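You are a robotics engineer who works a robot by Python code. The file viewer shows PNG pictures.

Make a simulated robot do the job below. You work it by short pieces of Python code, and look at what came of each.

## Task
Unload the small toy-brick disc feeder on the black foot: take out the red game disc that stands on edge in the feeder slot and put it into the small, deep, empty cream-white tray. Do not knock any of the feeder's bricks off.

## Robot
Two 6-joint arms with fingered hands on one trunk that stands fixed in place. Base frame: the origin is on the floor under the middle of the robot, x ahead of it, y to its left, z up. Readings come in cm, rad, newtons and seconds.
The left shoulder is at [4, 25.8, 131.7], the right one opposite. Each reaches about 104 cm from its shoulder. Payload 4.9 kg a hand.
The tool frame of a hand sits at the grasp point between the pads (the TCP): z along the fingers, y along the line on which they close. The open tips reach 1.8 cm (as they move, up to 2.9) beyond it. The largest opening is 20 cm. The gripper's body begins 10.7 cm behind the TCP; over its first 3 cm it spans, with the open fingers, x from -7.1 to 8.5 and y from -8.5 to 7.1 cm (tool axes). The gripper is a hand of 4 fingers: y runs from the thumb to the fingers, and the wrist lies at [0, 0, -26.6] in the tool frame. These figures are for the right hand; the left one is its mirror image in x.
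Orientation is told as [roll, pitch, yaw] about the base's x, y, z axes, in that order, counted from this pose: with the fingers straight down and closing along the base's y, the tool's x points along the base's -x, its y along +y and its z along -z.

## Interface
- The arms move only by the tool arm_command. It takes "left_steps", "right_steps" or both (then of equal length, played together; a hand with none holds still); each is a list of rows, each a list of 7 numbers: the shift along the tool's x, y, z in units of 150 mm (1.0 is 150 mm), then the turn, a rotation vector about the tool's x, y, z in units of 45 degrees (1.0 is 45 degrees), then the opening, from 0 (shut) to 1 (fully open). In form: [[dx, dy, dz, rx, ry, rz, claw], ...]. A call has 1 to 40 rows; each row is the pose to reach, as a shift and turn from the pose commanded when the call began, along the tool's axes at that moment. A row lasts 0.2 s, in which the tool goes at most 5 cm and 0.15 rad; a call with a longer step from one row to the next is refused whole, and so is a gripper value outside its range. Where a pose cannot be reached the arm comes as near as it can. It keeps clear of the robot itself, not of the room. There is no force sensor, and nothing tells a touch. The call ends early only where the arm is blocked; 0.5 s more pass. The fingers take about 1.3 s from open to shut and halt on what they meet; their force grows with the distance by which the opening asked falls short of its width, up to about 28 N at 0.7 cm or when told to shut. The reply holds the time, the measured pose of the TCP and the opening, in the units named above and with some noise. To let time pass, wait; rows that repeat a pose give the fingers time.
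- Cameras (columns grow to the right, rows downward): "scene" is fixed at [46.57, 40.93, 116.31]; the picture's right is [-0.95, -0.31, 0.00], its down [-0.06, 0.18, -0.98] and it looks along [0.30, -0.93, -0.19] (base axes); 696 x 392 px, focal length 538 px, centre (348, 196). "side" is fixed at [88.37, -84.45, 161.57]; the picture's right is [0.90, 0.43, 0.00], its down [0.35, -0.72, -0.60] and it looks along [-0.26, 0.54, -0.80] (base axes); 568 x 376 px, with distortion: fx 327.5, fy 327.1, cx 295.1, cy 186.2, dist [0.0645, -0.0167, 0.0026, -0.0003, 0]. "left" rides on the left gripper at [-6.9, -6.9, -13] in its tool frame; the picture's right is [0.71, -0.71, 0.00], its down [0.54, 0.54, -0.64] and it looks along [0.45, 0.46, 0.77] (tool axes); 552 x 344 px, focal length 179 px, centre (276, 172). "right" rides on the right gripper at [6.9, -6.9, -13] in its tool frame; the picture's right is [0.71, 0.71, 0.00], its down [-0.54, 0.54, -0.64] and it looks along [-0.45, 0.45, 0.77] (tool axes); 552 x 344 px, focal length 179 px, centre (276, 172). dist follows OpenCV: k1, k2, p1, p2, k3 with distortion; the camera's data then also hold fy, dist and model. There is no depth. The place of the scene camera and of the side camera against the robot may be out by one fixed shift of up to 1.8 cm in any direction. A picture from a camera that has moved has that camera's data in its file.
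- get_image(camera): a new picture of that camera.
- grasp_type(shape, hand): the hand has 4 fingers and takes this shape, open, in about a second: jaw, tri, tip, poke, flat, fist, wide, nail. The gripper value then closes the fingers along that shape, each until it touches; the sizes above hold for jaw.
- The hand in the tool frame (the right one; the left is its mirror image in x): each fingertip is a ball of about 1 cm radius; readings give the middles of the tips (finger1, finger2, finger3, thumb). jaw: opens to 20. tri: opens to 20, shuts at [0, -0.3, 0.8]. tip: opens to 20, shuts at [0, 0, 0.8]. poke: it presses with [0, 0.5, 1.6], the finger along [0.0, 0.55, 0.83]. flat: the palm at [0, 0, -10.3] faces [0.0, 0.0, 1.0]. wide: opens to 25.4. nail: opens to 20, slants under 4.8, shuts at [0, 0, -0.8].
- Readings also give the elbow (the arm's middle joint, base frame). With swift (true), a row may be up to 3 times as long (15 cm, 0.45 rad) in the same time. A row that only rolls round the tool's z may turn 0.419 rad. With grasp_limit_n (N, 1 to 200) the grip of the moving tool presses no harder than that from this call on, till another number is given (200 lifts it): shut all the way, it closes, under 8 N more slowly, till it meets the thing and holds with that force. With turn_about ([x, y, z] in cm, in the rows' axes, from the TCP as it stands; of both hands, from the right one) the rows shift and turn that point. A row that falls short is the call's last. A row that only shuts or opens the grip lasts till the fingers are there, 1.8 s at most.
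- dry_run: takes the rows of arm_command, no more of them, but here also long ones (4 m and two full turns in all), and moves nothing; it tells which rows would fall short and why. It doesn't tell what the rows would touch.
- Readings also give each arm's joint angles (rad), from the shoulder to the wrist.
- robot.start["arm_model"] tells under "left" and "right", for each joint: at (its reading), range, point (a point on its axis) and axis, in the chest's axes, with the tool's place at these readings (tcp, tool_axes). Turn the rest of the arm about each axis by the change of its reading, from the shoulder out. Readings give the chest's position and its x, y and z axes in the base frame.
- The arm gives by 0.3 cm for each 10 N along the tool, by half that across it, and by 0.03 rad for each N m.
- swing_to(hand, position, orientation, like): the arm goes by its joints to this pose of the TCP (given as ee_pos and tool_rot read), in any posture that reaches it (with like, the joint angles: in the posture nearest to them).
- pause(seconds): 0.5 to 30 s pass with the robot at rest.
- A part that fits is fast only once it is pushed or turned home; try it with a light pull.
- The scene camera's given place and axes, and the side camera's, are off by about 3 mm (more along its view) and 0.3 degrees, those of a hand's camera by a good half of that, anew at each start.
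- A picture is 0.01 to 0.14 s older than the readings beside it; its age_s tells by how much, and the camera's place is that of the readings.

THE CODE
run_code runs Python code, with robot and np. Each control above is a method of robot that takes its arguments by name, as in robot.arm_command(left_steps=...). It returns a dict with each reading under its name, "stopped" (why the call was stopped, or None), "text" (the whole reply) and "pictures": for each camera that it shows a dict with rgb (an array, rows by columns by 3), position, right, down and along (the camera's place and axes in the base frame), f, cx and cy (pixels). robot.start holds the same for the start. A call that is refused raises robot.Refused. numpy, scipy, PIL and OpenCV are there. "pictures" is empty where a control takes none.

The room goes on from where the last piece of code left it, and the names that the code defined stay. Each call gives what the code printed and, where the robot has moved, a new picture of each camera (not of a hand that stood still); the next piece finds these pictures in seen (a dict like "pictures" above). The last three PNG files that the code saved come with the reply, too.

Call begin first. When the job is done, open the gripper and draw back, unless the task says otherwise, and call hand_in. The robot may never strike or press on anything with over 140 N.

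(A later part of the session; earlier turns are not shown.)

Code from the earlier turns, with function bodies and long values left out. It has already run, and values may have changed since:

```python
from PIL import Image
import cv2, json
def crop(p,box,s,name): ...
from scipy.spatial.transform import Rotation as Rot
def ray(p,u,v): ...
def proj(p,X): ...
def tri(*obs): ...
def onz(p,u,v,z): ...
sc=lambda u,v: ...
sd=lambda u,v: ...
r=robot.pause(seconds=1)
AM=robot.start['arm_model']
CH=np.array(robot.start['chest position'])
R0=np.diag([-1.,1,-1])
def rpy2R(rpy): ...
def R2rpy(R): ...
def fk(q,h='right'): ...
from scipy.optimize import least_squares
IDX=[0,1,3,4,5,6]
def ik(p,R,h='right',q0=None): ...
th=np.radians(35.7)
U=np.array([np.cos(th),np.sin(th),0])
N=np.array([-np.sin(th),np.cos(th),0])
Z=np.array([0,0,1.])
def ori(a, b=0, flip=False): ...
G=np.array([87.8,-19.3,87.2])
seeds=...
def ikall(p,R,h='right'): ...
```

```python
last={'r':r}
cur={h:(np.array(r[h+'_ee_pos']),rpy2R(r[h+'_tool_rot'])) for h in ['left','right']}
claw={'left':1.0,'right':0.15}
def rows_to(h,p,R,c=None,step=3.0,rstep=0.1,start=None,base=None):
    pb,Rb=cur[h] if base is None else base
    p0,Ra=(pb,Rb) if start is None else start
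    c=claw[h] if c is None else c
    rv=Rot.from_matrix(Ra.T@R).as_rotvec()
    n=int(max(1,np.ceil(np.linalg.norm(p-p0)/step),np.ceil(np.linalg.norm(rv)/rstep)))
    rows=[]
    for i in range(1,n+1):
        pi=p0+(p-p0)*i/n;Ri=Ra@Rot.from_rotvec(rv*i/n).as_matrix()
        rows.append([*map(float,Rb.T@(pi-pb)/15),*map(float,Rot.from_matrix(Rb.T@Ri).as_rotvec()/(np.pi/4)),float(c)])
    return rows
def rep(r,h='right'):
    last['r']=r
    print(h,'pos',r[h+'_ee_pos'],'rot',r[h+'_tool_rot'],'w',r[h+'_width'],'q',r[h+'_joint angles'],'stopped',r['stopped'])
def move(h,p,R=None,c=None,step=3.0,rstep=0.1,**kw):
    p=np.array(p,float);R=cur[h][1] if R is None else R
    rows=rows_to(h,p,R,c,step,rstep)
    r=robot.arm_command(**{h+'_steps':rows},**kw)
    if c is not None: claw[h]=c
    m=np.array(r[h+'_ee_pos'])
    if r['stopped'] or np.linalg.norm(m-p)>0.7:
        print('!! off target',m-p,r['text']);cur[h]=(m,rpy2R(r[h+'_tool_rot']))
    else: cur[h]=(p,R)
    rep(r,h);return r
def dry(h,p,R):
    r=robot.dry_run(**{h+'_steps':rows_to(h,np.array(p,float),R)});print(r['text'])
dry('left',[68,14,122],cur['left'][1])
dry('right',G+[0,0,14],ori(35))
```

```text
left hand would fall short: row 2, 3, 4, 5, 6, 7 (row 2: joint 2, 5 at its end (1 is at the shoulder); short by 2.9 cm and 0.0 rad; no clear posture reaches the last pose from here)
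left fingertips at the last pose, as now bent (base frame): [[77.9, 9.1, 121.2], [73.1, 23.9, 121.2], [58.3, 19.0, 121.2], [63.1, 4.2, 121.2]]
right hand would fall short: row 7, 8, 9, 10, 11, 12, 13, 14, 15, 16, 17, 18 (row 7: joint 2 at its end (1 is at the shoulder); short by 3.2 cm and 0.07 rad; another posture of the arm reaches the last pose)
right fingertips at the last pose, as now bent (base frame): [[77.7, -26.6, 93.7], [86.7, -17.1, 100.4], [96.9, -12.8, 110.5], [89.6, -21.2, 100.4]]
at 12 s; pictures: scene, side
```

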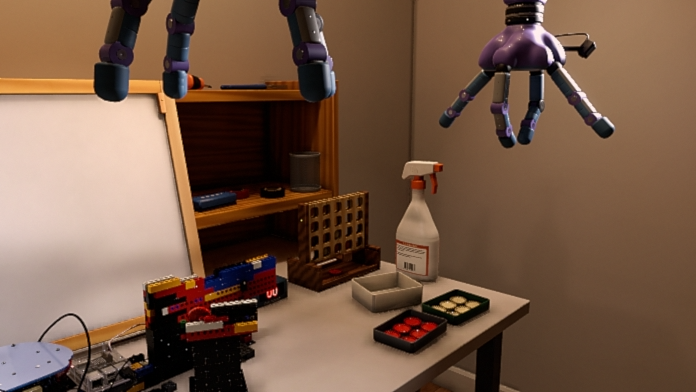

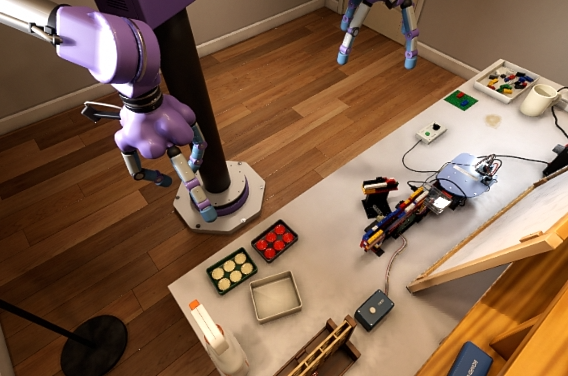

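```python
ql=np.array(r['left_joint angles']);ql2=ql.copy();ql2[1]=-0.15
pl,Rl,pts=fk(ql2,'left');print(pl,R2rpy(Rl),pts[3])
def jrows(h,qa,qb,n):
    pb,Rb=cur[h];rows=[]
    for i in range(1,n+1):
        p,R,_=fk(qa+(qb-qa)*i/n,h)
        rows.append([*map(float,Rb.T@(p-pb)/15),*map(float,Rot.from_matrix(Rb.T@R).as_rotvec()/(np.pi/4)),claw[h]])
    return rows
print(robot.dry_run(left_steps=jrows('left',ql,ql2,8))['text'])
qr=np.array(r['right_joint angles'])
for pt,Rt in [(np.array([72,-32,112.]),ori(30)),(np.array([65,-40,115.]),ori(30))]:
  for q,e in ikall(pt,Rt):
    if e<.1:
        print(q)
        for s in np.linspace(0,1,7):
            p,R,pts=fk(qr+(q-qr)*s);print('   ',p,R[:,2],pts[3])
```

```text
[ 78.54  15.44 116.53] [ 0.03  0.01 -0.21] [ 40.98  20.2  131.06]
every row is in reach
left fingertips at the last pose, as now bent (base frame): [[89.4, 13.1, 115.6], [81.0, 26.2, 115.9], [67.9, 17.8, 115.8], [76.3, 4.7, 115.4]]
[ 0.78  0.35  0.    1.58  1.61 -2.44 -1.08]
    [ 48.62 -55.43 108.87] [ 0.  0. -1.] [ 10.3  -60.   145.69]
    [ 63.77 -46.67 117.95] [ 0.63  0.47 -0.62] [  7.46 -62.79 136.82]
    [ 72.63 -52.74 134.08] [0.95 0.29 0.07] [  7.77 -62.86 127.26]
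    [ 74.26 -66.8  135.67] [ 0.94 -0.28  0.21] [ 11.18 -60.2  118.57]
    [ 75.23 -68.01 121.95] [ 0.83 -0.48 -0.27] [ 17.02 -55.01 112.1 ]
    [ 75.31 -51.58 111.21] [ 0.67 -0.11 -0.73] [ 24.08 -47.67 108.81]
    [ 72. -32. 112.] [ 0.41  0.29 -0.87] [ 30.9  -38.72 109.05]
[0.78 0.35 0.   1.58 2.86 2.45 0.18]
    [ 48.62 -55.43 108.87] [ 0.  0. -1.] [ 10.3  -60.   145.69]
    [ 46.84 -36.22 121.12] [-0.01  0.86 -0.5 ] [  7.46 -62.79 136.81]
    [ 43.8  -38.13 146.09] [-0.13  0.84  0.52] [  7.77 -62.86 127.25]
    [ 39.87 -61.9  154.79] [-0.36 -0.1   0.93] [ 11.19 -60.19 118.55]
    [ 46.26 -79.97 136.27] [-0.26 -0.93  0.26] [ 17.03 -54.99 112.09]
    [ 63.24 -67.58 112.98] [ 0.22 -0.71 -0.67] [ 24.1  -47.64 108.8 ]
    [ 72.   -31.99 112.01] [ 0.41  0.29 -0.87] [ 30.93 -38.68 109.06]
[ 0.68  0.69  0.    1.72  1.94 -2.41 -1.01]
    [ 48.62 -55.43 108.87] [ 0.  0. -1.] [ 10.3  -60.   145.69]
    [ 62.9  -44.97 118.34] [ 0.59  0.49 -0.64] [  7.67 -62.44 138.81]
    [ 71.68 -49.58 135.18] [0.94 0.35 0.02] [  7.26 -63.17 131.29]
    [ 73.25 -63.48 138.61] [ 0.97 -0.19  0.17] [  9.14 -62.16 124.01]
    [ 72.56 -66.92 126.73] [ 0.87 -0.4  -0.28] [ 13.04 -59.46 117.82]
    [ 69.97 -54.74 116.03] [ 0.69 -0.08 -0.72] [ 18.45 -55.19 113.43]
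    [ 65. -40. 115.] [ 0.41  0.29 -0.87] [ 24.6  -49.56 111.29]
at 12 s; pictures: scene, side
```

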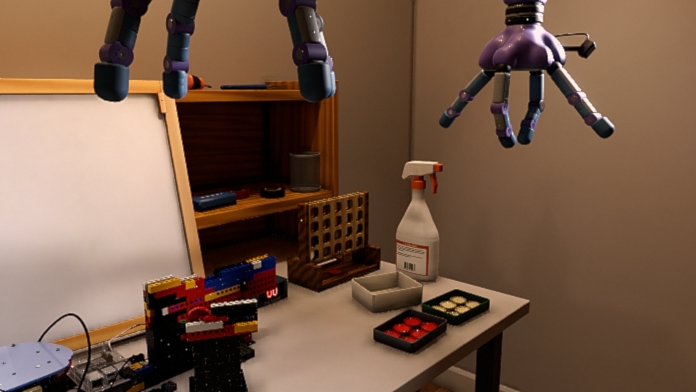

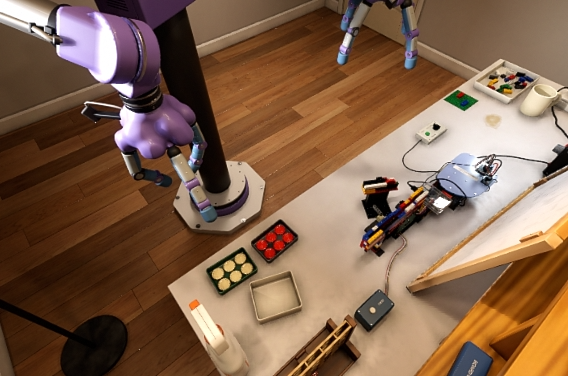

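```python
r=robot.arm_command(left_steps=jrows('left',ql,ql2,10));rep(r,'left');cur['left']=(pl,Rl)
pt=np.array([68,-36,114.]);Rt=ori(30)
q,e=ik(pt,Rt,'right',[0.78,0.35,0,1.58,1.61,-2.44,-1.08]);print(q,e)
try:
    r=robot.swing_to(hand='right',position=pt.tolist(),orientation=R2rpy(Rt).tolist(),like=q.tolist());rep(r);cur['right']=(pt,Rt)
except robot.Refused as ex: print('refused',ex)
```

```text
left pos [78.58, 15.5, 116.45] rot [0.019, 0.011, -0.22] w 19.98 q [1.468, -0.147, 0.0, 0.483, 1.007, -2.578, 2.531] stopped None
[ 0.73  0.52  0.    1.68  1.82 -2.49 -0.98] 5.127383936412748e-14
refused it found no way there; nothing moved
at 14 s; pictures: scene, left, side
```

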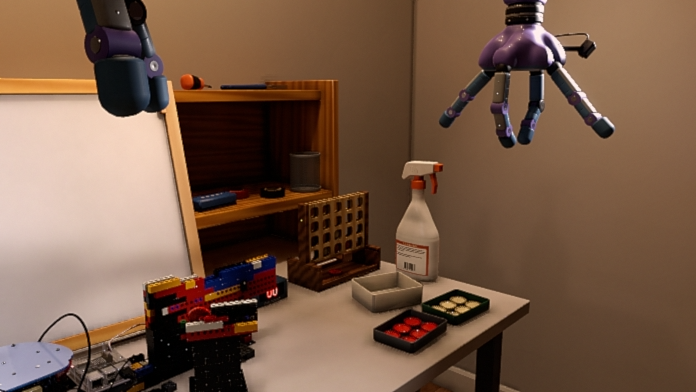

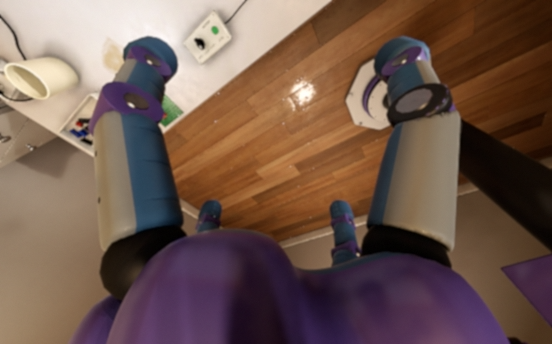

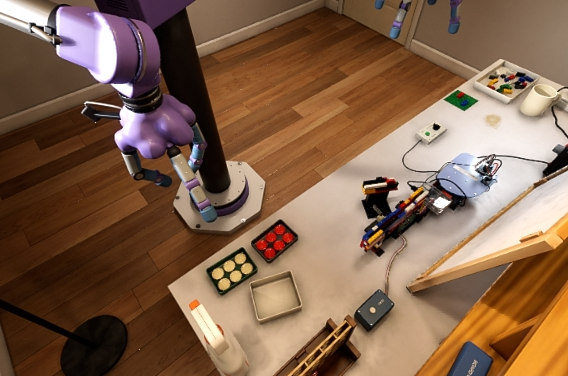

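```python
qr=np.array(r['right_joint angles'])
pt=np.array([76,-29,110.]);Rt=ori(32)
q,e=ik(pt,Rt,'right',[0.78,0.35,0,1.58,1.61,-2.44,-1.08]);print(q,e)
for s in np.linspace(0,1,9):
    p,R,pts=fk(qr+(q-qr)*s);print('   ',p,R[:,2],'low',min((p+R@np.array(f))[2] for f in r['right_fingertips']).round(1))
def swing(h,q):
    p,R,_=fk(q,h)
    r=robot.swing_to(hand=h,position=p.tolist(),orientation=R2rpy(R).tolist(),like=[float(x) for x in q]);rep(r,h);cur[h]=(p,R);return r
try:
    for s in [0.25,0.55,0.8,1.0]:
        r=swing('right',qr+(q-qr)*s)
except robot.Refused as ex: print('refused',s,ex)
```

```text
[ 0.81  0.26  0.    1.47  1.39 -2.27 -1.25] 4.4372529144804775e-11
    [ 48.62 -55.43 108.87] [ 0.  0. -1.] low 108.1
    [ 60.15 -48.72 113.86] [ 0.48  0.39 -0.79] low 108.6
    [ 69.4  -48.89 125.6 ] [ 0.84  0.47 -0.28] low 113.8
    [ 73.76 -57.3  135.04] [0.97 0.17 0.17] low 121.8
    [ 74.98 -67.61 134.62] [ 0.94 -0.27  0.24] low 122.0
    [ 76.3  -70.76 125.03] [ 0.86 -0.5  -0.07] low 112.3
    [ 78.25 -62.43 113.94] [ 0.79 -0.38 -0.49] low 102.5
    [ 78.58 -46.1  108.49] [ 0.65 -0.02 -0.76] low 100.1
    [ 76. -29. 110.] [ 0.43  0.31 -0.85] low 103.3
right pos [69.58, -48.89, 125.7] rot [1.021, -1.007, -0.584] w 2.94 q [0.059, 1.538, 0.0, 1.698, -0.93, 0.592, 1.054] stopped None
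right pos [75.46, -70.19, 131.44] rot [1.868, -1.052, -2.246] w 2.94 q [-0.515, 2.103, 0.0, 1.609, -0.164, -0.941, 1.768] stopped None
right pos [78.71, -56.47, 110.85] rot [0.275, -0.864, -0.684] w 2.94 q [-0.759, 2.538, 0.0, 1.529, 0.939, -0.267, 0.604] stopped None
right pos [75.95, -28.93, 110.0] rot [0.0, -0.559, 0.621] w 2.94 q [0.805, 0.258, 0.0, 1.471, 1.395, -2.269, -1.244] stopped None
at 33 s; pictures: scene, right, side
```

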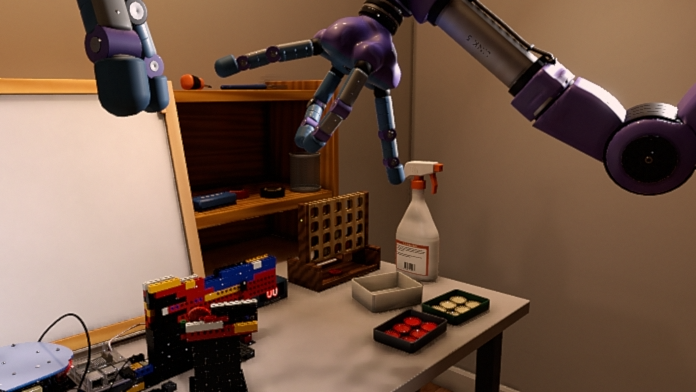

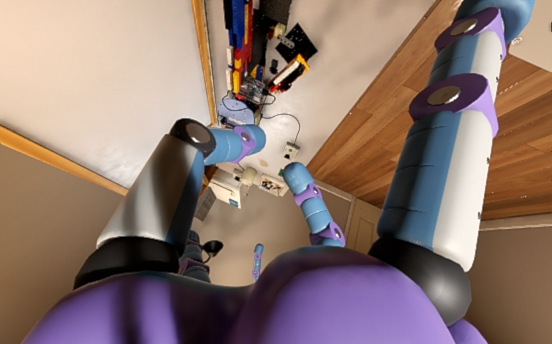

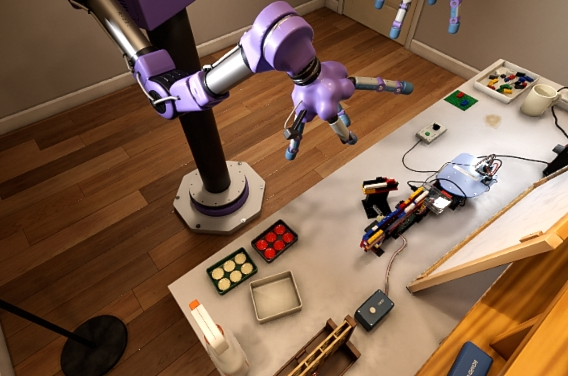

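```python
views=[]
def snap(cam='right',n=1):
    ims=[robot.get_image(camera=cam) for _ in range(n)]
    p=dict(ims[-1]['pictures'][cam])
    p['rgb']=np.mean([i['pictures'][cam]['rgb'].astype(float) for i in ims],0).round().astype(np.uint8)
    return p
def zoom(p,X,half,s,name,gamma=0.75,marks=None):
    u,v=proj(p,X)[0];u0=int(round(u-half));v0=int(round(v-half))
    im=Image.fromarray((255*(p['rgb']/255.)**gamma).astype(np.uint8)).crop((u0,v0,u0+2*half,v0+2*half)).resize((2*half*s,2*half*s),Image.BICUBIC)
    a=np.array(im)
    if marks is not None:
        for m in proj(p,marks):
            cv2.circle(a,(int((m[0]-u0)*s),int((m[1]-v0)*s)),2,(0,255,0),-1)
    Image.fromarray(a).save(name);print(name,'origin',u0,v0,'scale',s)
    return lambda x,y:(p,u0+x/s,v0+y/s)
r=move('right',G+[0,0,11],ori(32))
v1=snap('right',3);views.append(v1)
z1=zoom(v1,G-3*U,60,8,'a.png')
```

```text
right pos [87.66, -19.21, 98.16] rot [0.001, -0.558, 0.626] w 2.94 q [0.99, 0.026, 0.0, 0.836, 0.836, -1.641, -1.712] stopped None
a.png origin 273 9 scale 8
at 35 s; pictures: scene, right, side, a.png
```

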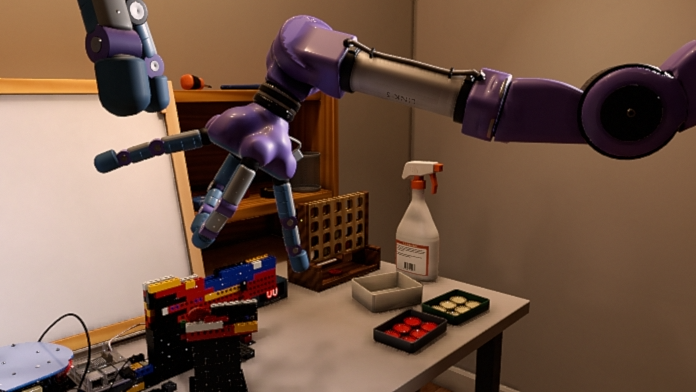

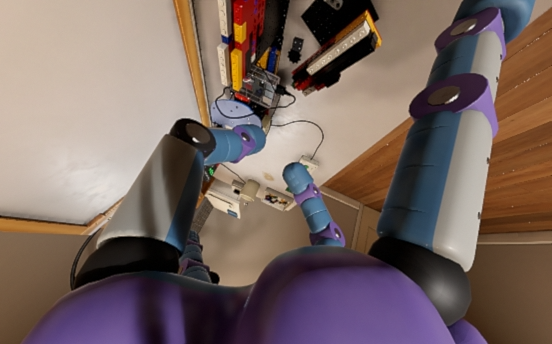

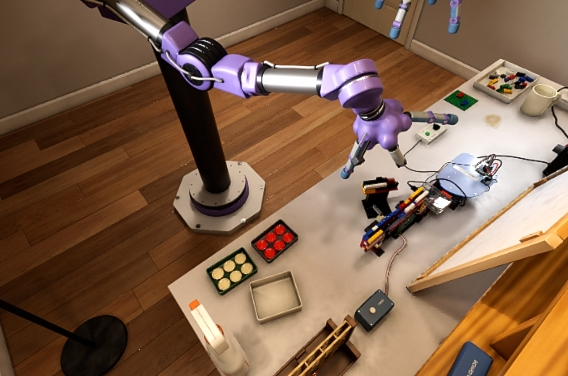

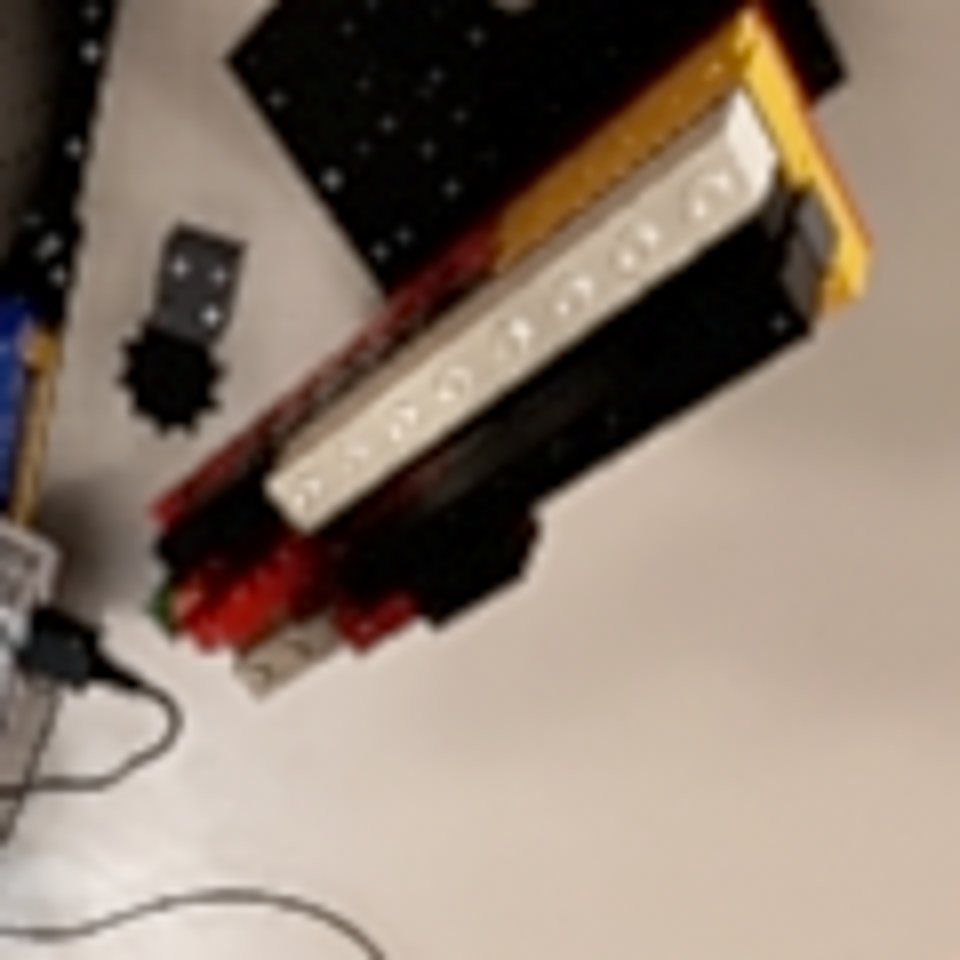

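```python
def rollz(R,deg): return R@Rot.from_euler('z',deg,degrees=True).as_matrix()
q=np.array(r['right_joint angles'])
for d in [-90,90]:
    print(d,ik(G+[0,0,12],rollz(ori(32),d),'right',q))
r=move('right',G+[0,0,12],ori(32))
```

```text
-90 (array([ 0.93, -0.01,  0.  ,  1.03,  0.84, -1.84, -3.  ]), np.float64(5.390593545808492))
90 (array([ 1.  ,  0.03,  0.  ,  0.84,  0.84, -1.66, -0.13]), np.float64(2.476002430662761e-13))
right pos [87.75, -19.4, 99.23] rot [-0.005, -0.559, 0.623] w 2.94 q [0.995, 0.026, 0.0, 0.85, 0.841, -1.662, -1.695] stopped None
at 35 s; pictures: scene, right, side
```

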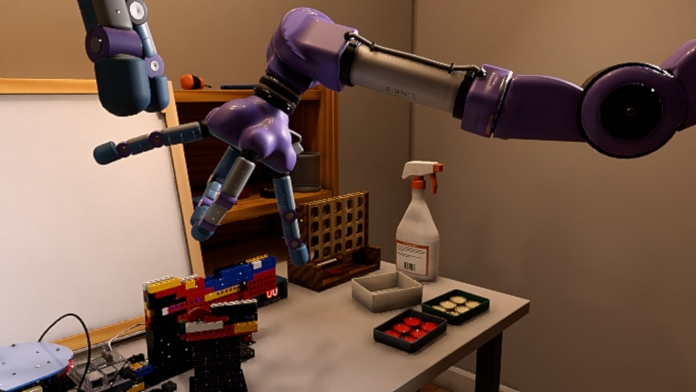

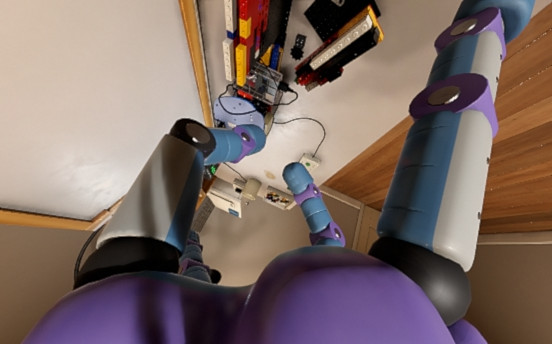

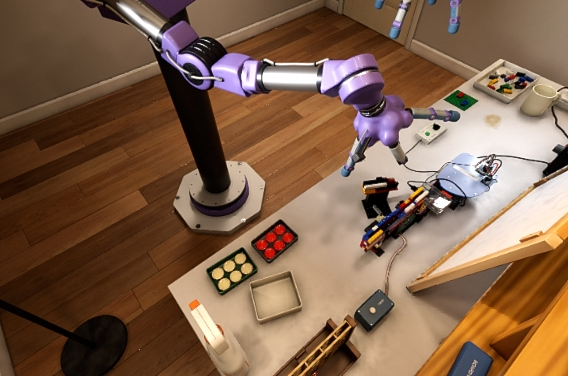

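```python
r=move('right',G+[0,0,12],rollz(ori(32),90),rstep=0.14)
r=move('right',G+[0,0,6]+1*U)
v2=snap('right',3);views.append(v2)
z2=zoom(v2,G-2*U,60,8,'a.png')
r=move('right',G+[0,0,12])
r=move('right',G+[0,0,12],ori(32,0,True),rstep=0.14)
r=move('right',G+[0,0,6])
v3=snap('right',3);views.append(v3)
z3=zoom(v3,G-2*U,50,10,'b.png')
```

```text
right pos [87.8, -19.42, 99.23] rot [0.555, 0.001, -0.945] w 2.94 q [1.004, 0.026, 0.0, 0.836, 0.845, -1.665, -0.126] stopped None
right pos [88.65, -18.79, 93.15] rot [0.555, 0.003, -0.945] w 2.94 q [1.012, 0.017, 0.0, 0.668, 0.773, -1.47, -0.251] stopped None
a.png origin 171 42 scale 8
right pos [87.93, -19.43, 99.26] rot [0.557, -0.002, -0.95] w 2.94 q [1.002, 0.024, 0.0, 0.84, 0.841, -1.662, -0.124] stopped None
right pos [87.85, -19.41, 99.15] rot [-0.002, 0.56, -2.525] w 2.94 q [1.0, 0.026, 0.0, 0.84, 0.843, -1.66, 1.45] stopped None
right pos [87.77, -19.36, 93.29] rot [0.0, 0.556, -2.52] w 2.94 q [0.969, 0.026, 0.0, 0.749, 0.792, -1.511, 1.346] stopped None
b.png origin 197 114 scale 10
at 44 s; pictures: scene, right, side, a.png, b.png
```

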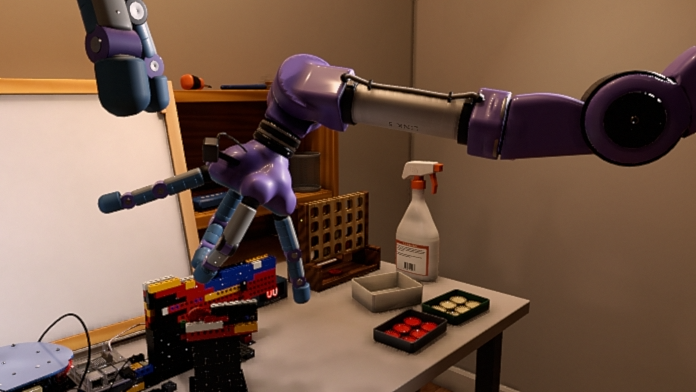

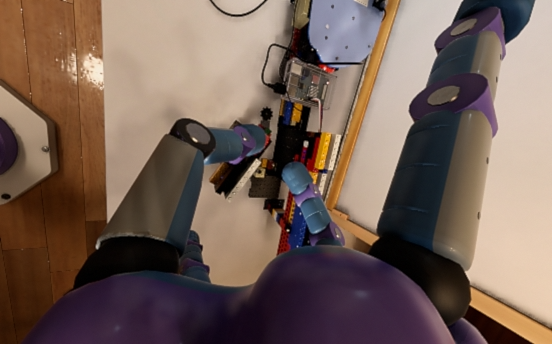

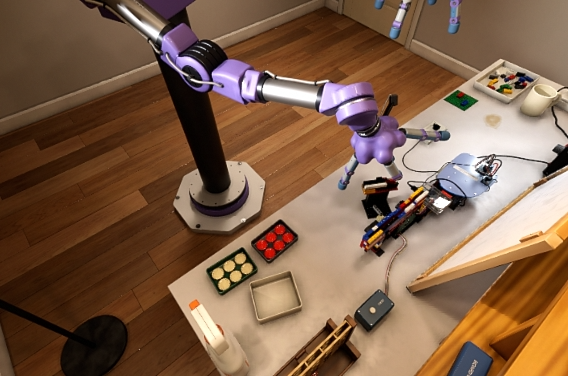

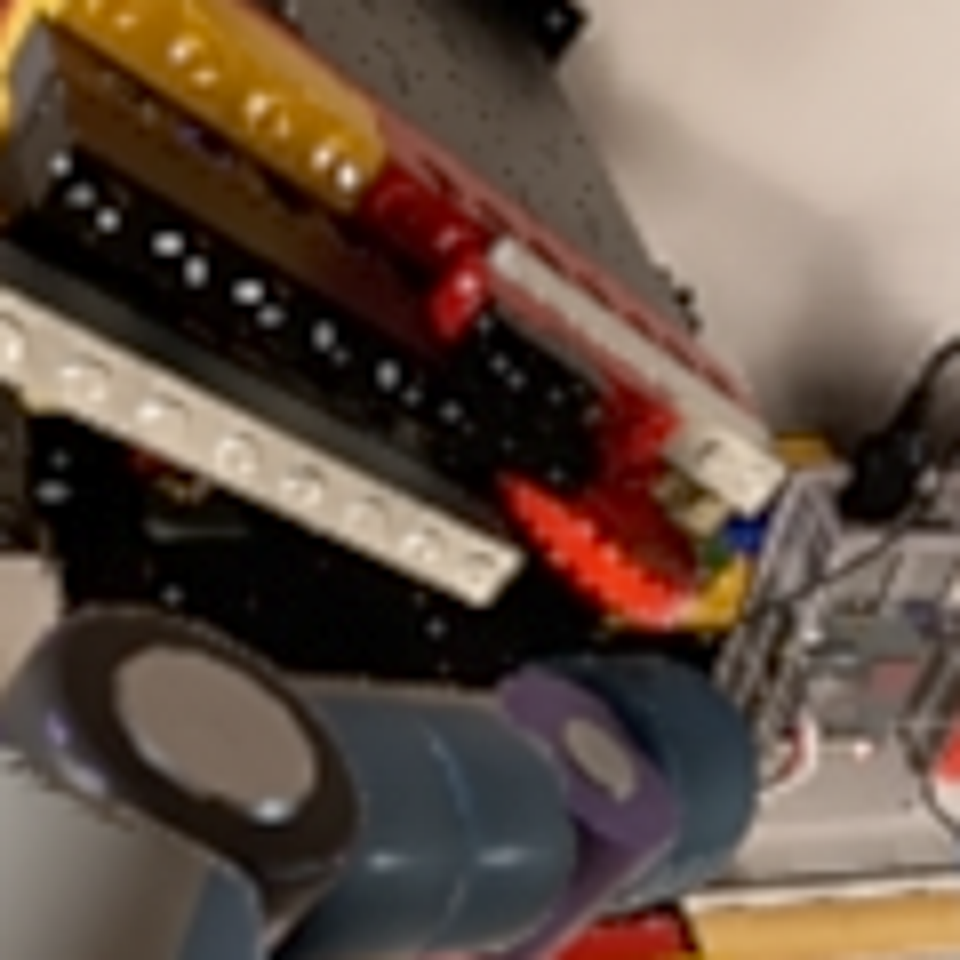

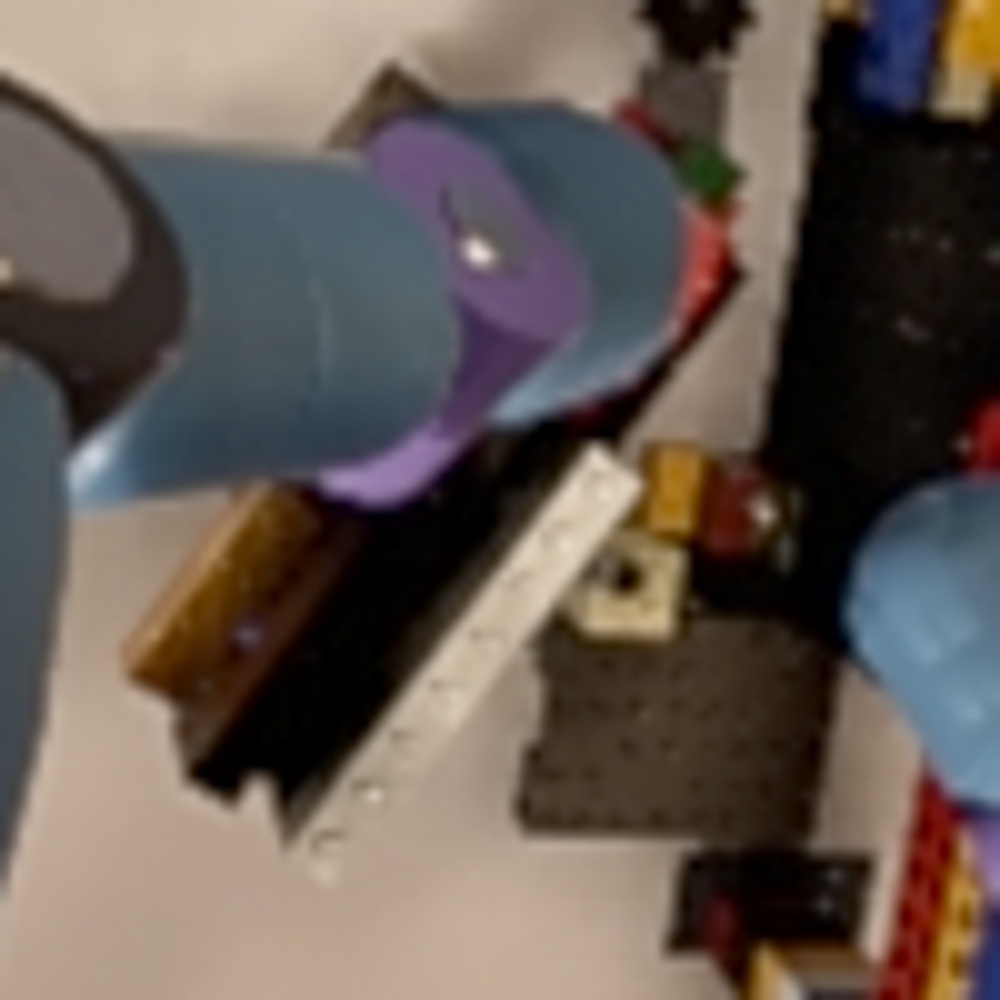

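```python
r=move('right',G+[0,0,6],c=0.55)
r=move('right',G+[0,0,5]+0*N)
v4=snap('right',4);z4=zoom(v4,G-1*U-Z,40,12,'a.png',0.6)
r=move('right',G+[0,0,6]-5*N)
v5=snap('right',4);z5=zoom(v5,G-1*U-Z,40,12,'b.png',0.6)
r=move('right',G+[0,0,5]+5*N,c=0.9)
r=move('right',G+[0,0,3]+5*N)
v6=snap('right',4);z6=zoom(v6,G-1*U-Z,40,12,'c.png',0.6)
```

```text
right pos [87.78, -19.35, 93.27] rot [0.002, 0.556, -2.522] w 10.88 q [0.967, 0.024, 0.0, 0.75, 0.791, -1.51, 1.346] stopped None
right pos [87.81, -19.38, 92.19] rot [0.0, 0.556, -2.522] w 10.89 q [0.965, 0.024, 0.0, 0.73, 0.784, -1.484, 1.326] stopped None
a.png origin 211 118 scale 12
right pos [90.59, -23.3, 93.16] rot [-0.003, 0.558, -2.523] w 10.9 q [1.201, 0.075, 0.0, 0.314, 0.782, -1.299, 1.136] stopped None
b.png origin 177 92 scale 12
right pos [84.89, -15.24, 92.16] rot [0.003, 0.56, -2.521] w 17.91 q [0.836, -0.038, 0.0, 0.958, 0.752, -1.583, 1.44] stopped None
right pos [84.86, -15.27, 90.11] rot [-0.002, 0.558, -2.522] w 17.94 q [0.831, -0.037, 0.0, 0.915, 0.738, -1.529, 1.401] stopped None
c.png origin 248 145 scale 12
at 49 s; pictures: scene, right, side, a.png, b.png, c.png
```

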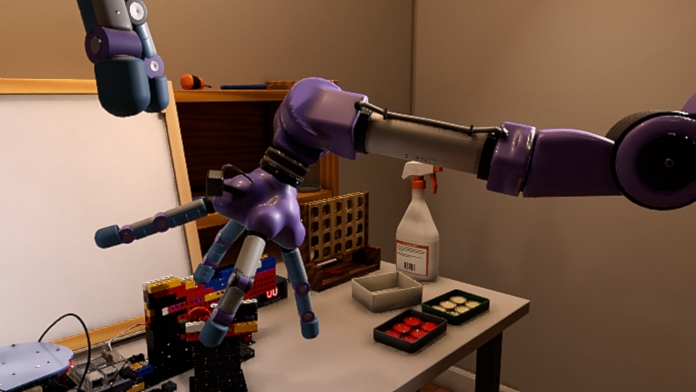

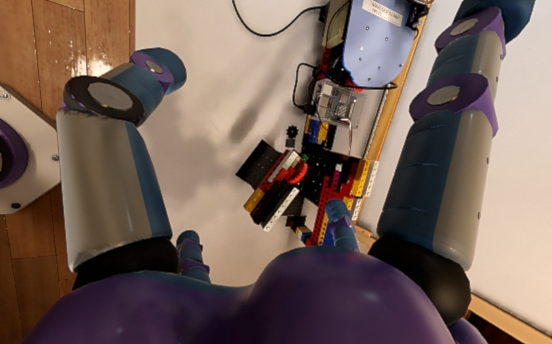

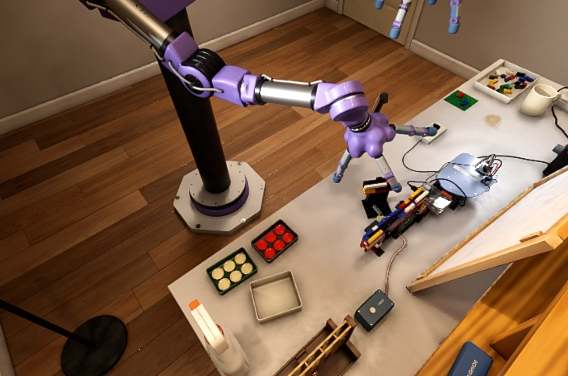

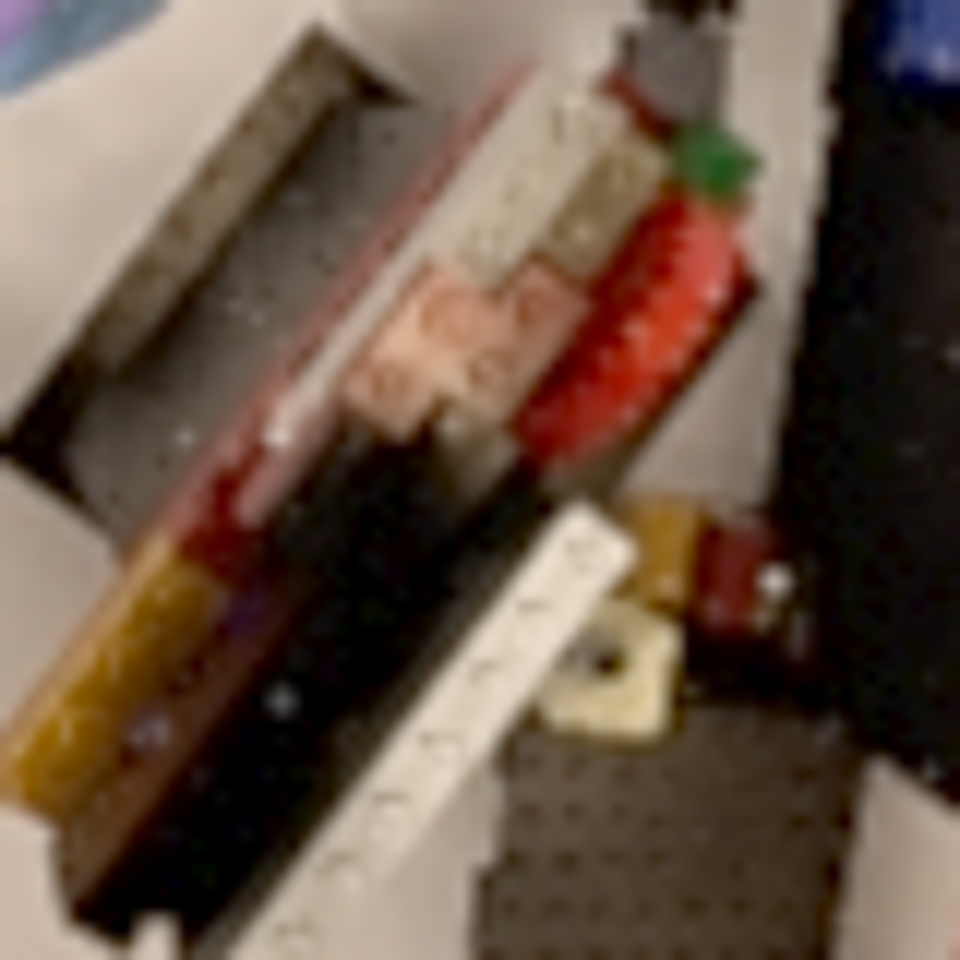

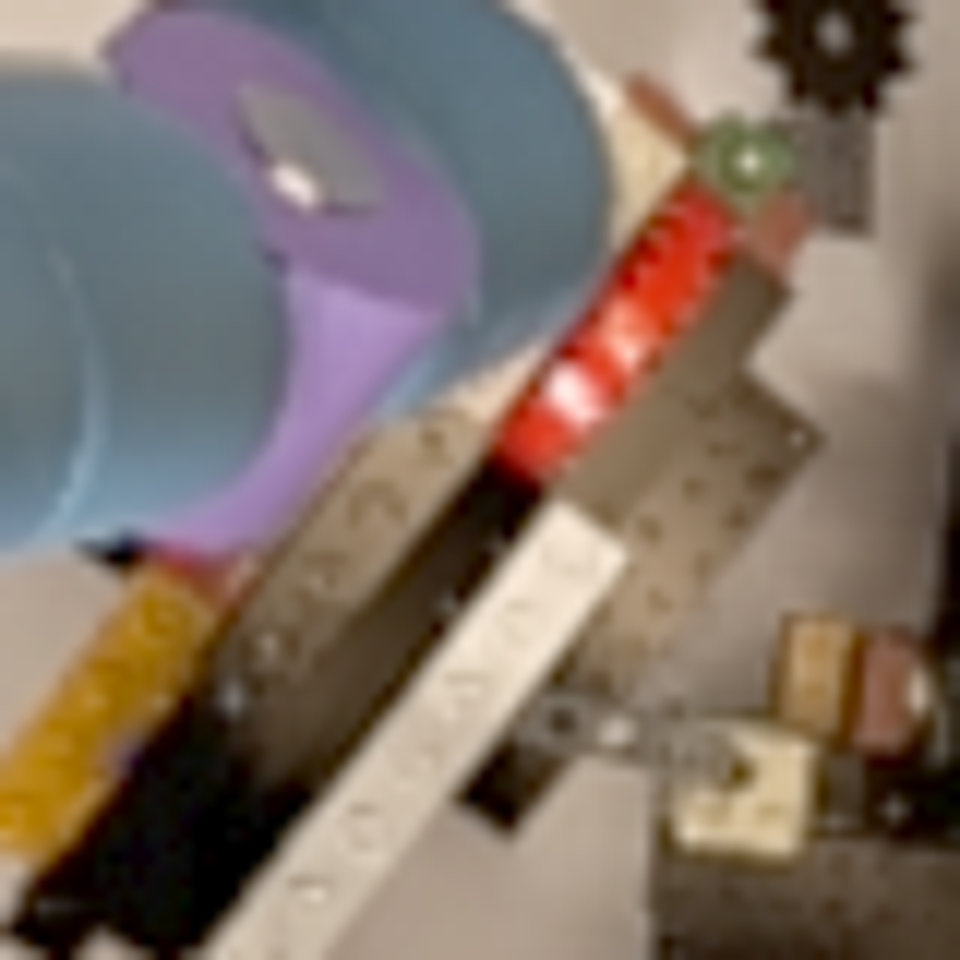

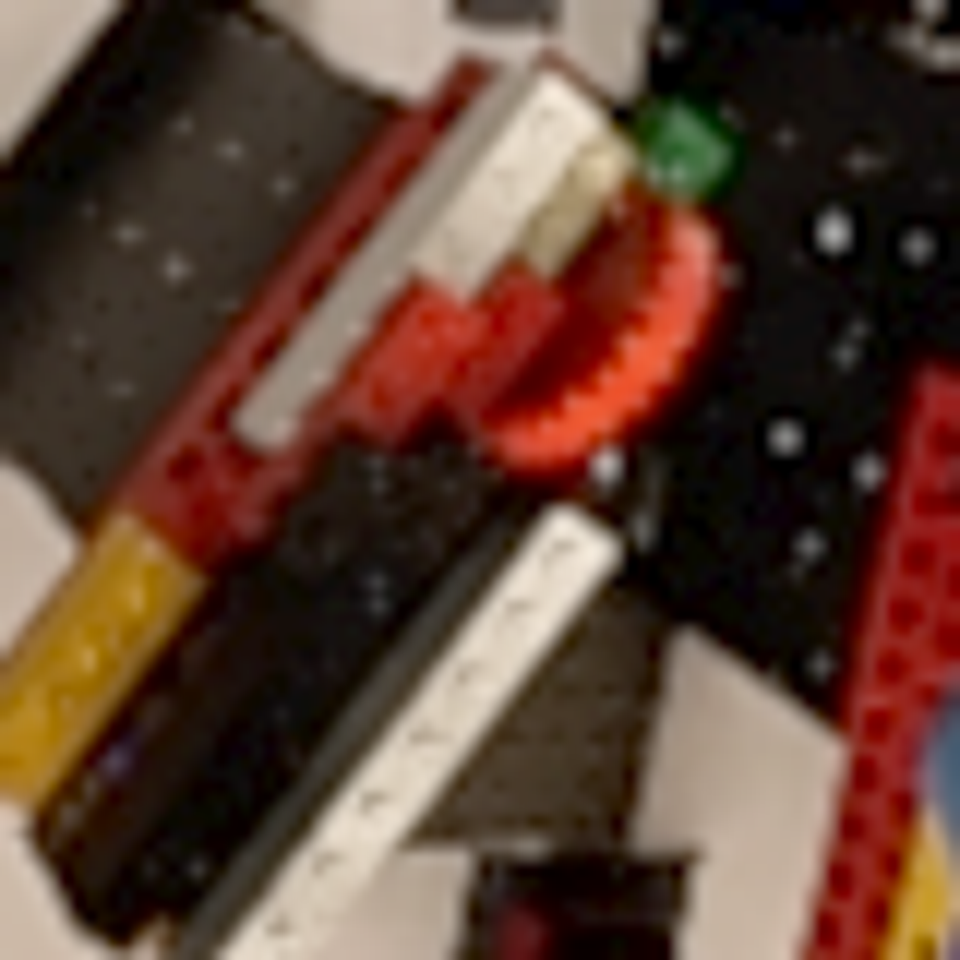

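```python
r=move('right',G+[0,0,7]+5*N)
B=np.stack([U,N,Z],1)
loc=lambda X:(X-G)@B
def t(name,*o):
    X,e=tri(*o);print(name,X,'loc',loc(X),e);return X
wi=t('white inner',z1(310,532),z2(523,556),z4(582,503),z5(563,502),z6(567,503))
wo=t('white outer',z1(268,487),z2(483,607),z4(637,548),z5(627,550),z6(622,545))
t('white inner (flip only)',z4(582,503),z5(563,502),z6(567,503))
t('grey corner',z1(262,695),z2(785,470),z6(548,72))
t('green',z4(722,160),z5(748,160),z6(690,150))
t('red outer',z4(435,262),z6(420,280),z2(678,420))
t('red inner',z4(588,305),z6(560,305))
t('white far inner',z1(768,182),z3(345,878))
def rect(p,zl,name=None,ur=(-8,4),nr=(-4,4),s=80,gamma=0.6):
    uu,nn=np.meshgrid(np.arange(ur[0],ur[1],1/s),np.arange(nr[1],nr[0],-1/s))
    X=G+uu[...,None]*U+nn[...,None]*N+zl*Z
    m=proj(p,X.reshape(-1,3)).reshape(*uu.shape,2).astype(np.float32)-0.5
    a=cv2.remap((255*(p['rgb']/255.)**gamma).astype(np.uint8),m[...,0],m[...,1],cv2.INTER_CUBIC)
    for u in range(int(ur[0]),int(ur[1])+1):
        for n in range(int(nr[0]),int(nr[1])+1):
            cv2.drawMarker(a,(int((u-ur[0])*s),int((nr[1]-n)*s)),(0,255,0) if (u or n) else (0,255,255),cv2.MARKER_CROSS,7,1)
    if name: Image.fromarray(a).save(name)
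    return a
Image.fromarray(np.vstack([rect(v,loc(wi)[2],nr=(-3,3),s=70) for v in [v5,v4,v1]])).save('a.png')
```

```text
right pos [84.81, -15.21, 94.19] rot [-0.002, 0.557, -2.521] w 17.94 q [0.852, -0.038, 0.0, 0.979, 0.771, -1.634, 1.471] stopped None
white inner [ 87.68 -20.23  86.91] loc [-0.64 -0.69 -0.29] [0.1, 0.1, 0.04, 0.08, 0.14]
white outer [ 88.14 -20.88  86.98] loc [-0.65 -1.48 -0.22] [0.16, 0.16, 0.03, 0.12, 0.13]
white inner (flip only) [ 87.7  -20.29  86.65] loc [-0.66 -0.74 -0.55] [0.08, 0.07, 0.05]
grey corner [ 89.19 -16.31  85.42] loc [ 2.88  1.62 -1.78] [0.1, 0.13, 0.19]
green [ 90.61 -17.69  85.07] loc [ 3.22 -0.33 -2.13] [0.03, 0.05, 0.03]
red outer [ 87.12 -17.74  86.02] loc [ 0.35  1.66 -1.18] [0.06, 0.21, 0.22]
red inner [ 88.71 -18.73  85.25] loc [ 1.07 -0.07 -1.95] [0.04, 0.04]
white far inner [ 82.8  -24.33  87.42] loc [-7.   -1.17  0.22] [0.2, 0.2]
at 49 s; pictures: scene, right, side, a.png
```

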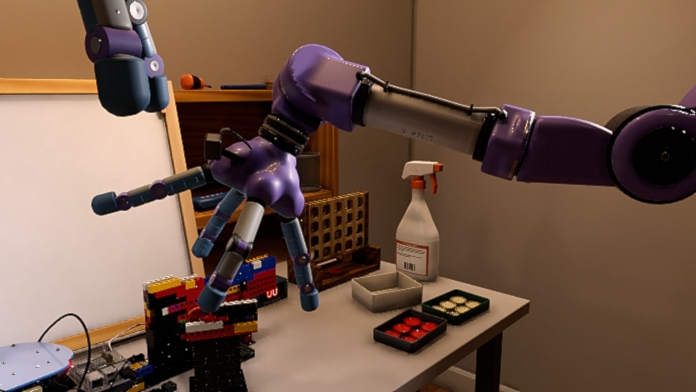

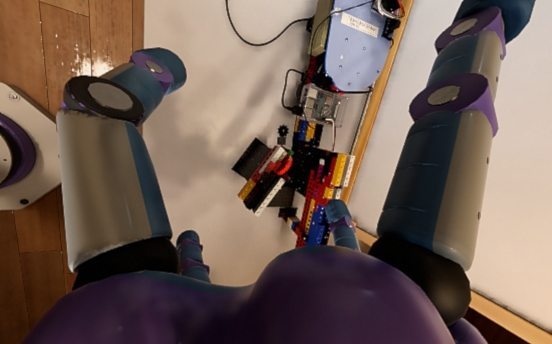

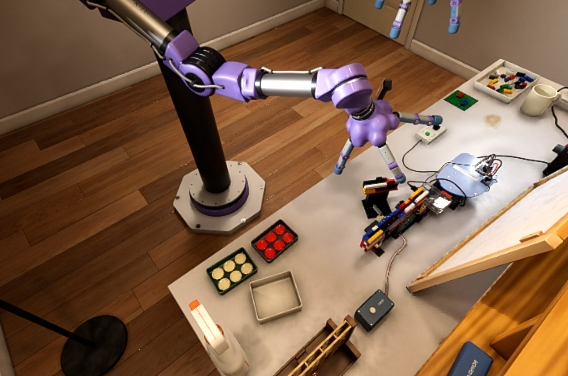

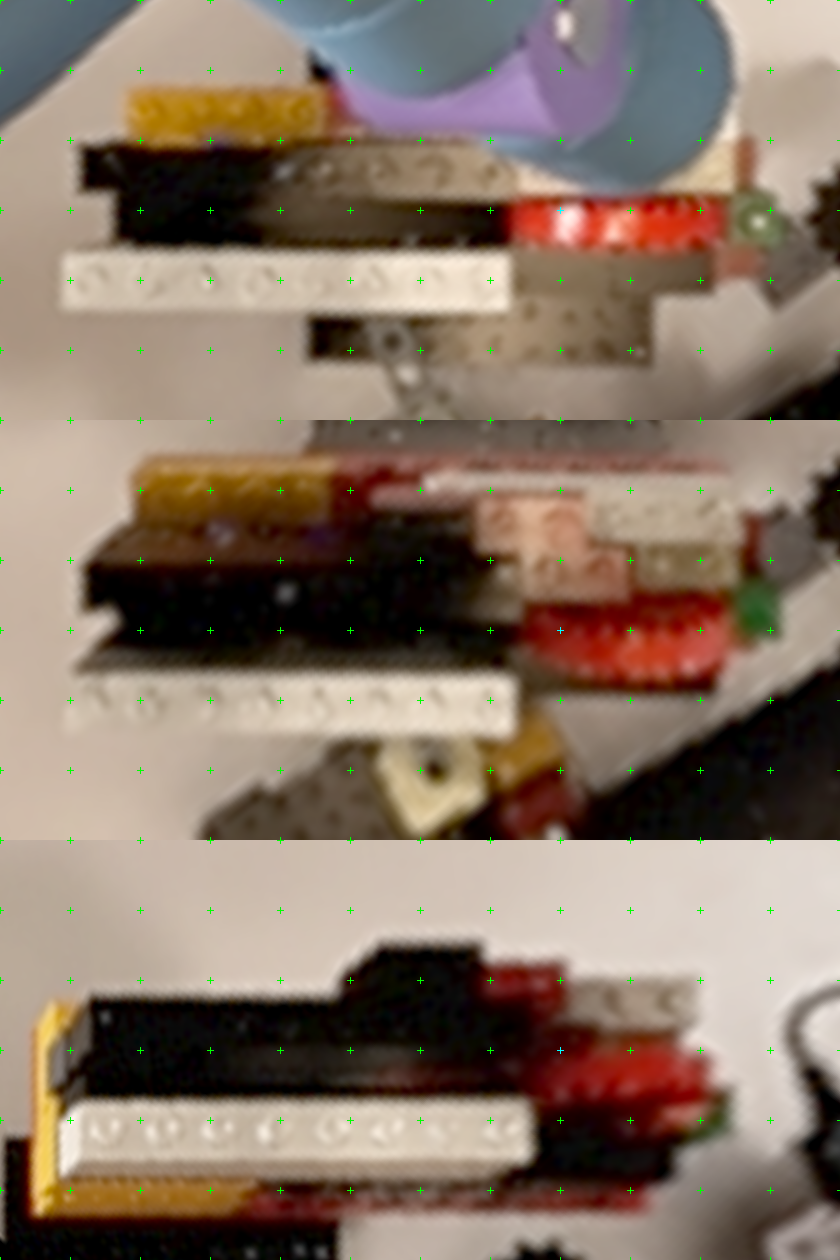

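```python
r=move('right',G+[0,0,14]+5*N,c=0.15)
r=move('right',[76,-12,104],rollz(ori(32),90+25),rstep=0.14)
def grip(c,n=2,**kw):
    r=robot.arm_command(right_steps=[[0,0,0,0,0,0,float(c)]]*n,**kw);claw['right']=c;last['r']=r
    print('c',c,'w',r['right_width'],r['right_fingertips'],r['stopped']);return r
ims=[]
for sh in ['tip','nail']:
    robot.grasp_type(shape=sh,hand='right')
    row=[]
    for c in [0.15,0.04]:
        grip(c,5)
        p=snap('scene',4);zoom(p,cur['right'][0]+[0,0,1],30,8,'t.png');a=np.array(Image.open('t.png'))
        p=snap('right',2);zoom(p,cur['right'][0],60,4,'t.png');row.append(np.vstack([a,np.array(Image.open('t.png'))]))
    Image.fromarray(np.hstack(row)).save(sh+'.png')
import os;os.remove('t.png')
```

```text
right pos [84.86, -15.11, 101.17] rot [0.0, 0.559, -2.522] w 11.38 q [0.911, -0.04, 0.0, 1.054, 0.841, -1.805, 1.587] stopped None
right pos [75.94, -12.06, 104.01] rot [0.522, 0.223, -1.321] w 3.03 q [0.703, -0.127, 0.0, 1.501, 0.925, -2.128, 0.677] stopped None
c 0.15 w 3.07 [[14.57, 0.08, -1.35], [-0.01, 2.35, 0.79], [-14.56, -0.07, -1.19], [-0.04, -2.52, 0.8]] None
t.png origin 215 163 scale 8
t.png origin 218 101 scale 4
c 0.04 w 0.83 [[14.6, -0.01, -1.31], [0.02, 1.42, 0.79], [-14.43, 0.0, -1.06], [0.07, -1.39, 0.85]] None
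t.png origin 215 163 scale 8
t.png origin 218 101 scale 4
c 0.15 w 2.98 [[14.44, 0.02, -1.08], [-0.02, 2.43, -0.85], [-14.12, 0.02, -0.94], [-0.02, -2.52, -0.89]] None
t.png origin 215 163 scale 8
t.png origin 218 101 scale 4
c 0.04 w 0.76 [[14.57, 0.02, -1.31], [0.05, 1.31, -0.83], [-14.6, -0.01, -1.28], [0.0, -1.41, -0.82]] None
t.png origin 215 163 scale 8
t.png origin 218 101 scale 4
at 67 s; pictures: scene, right, side, tip.png, nail.png
```

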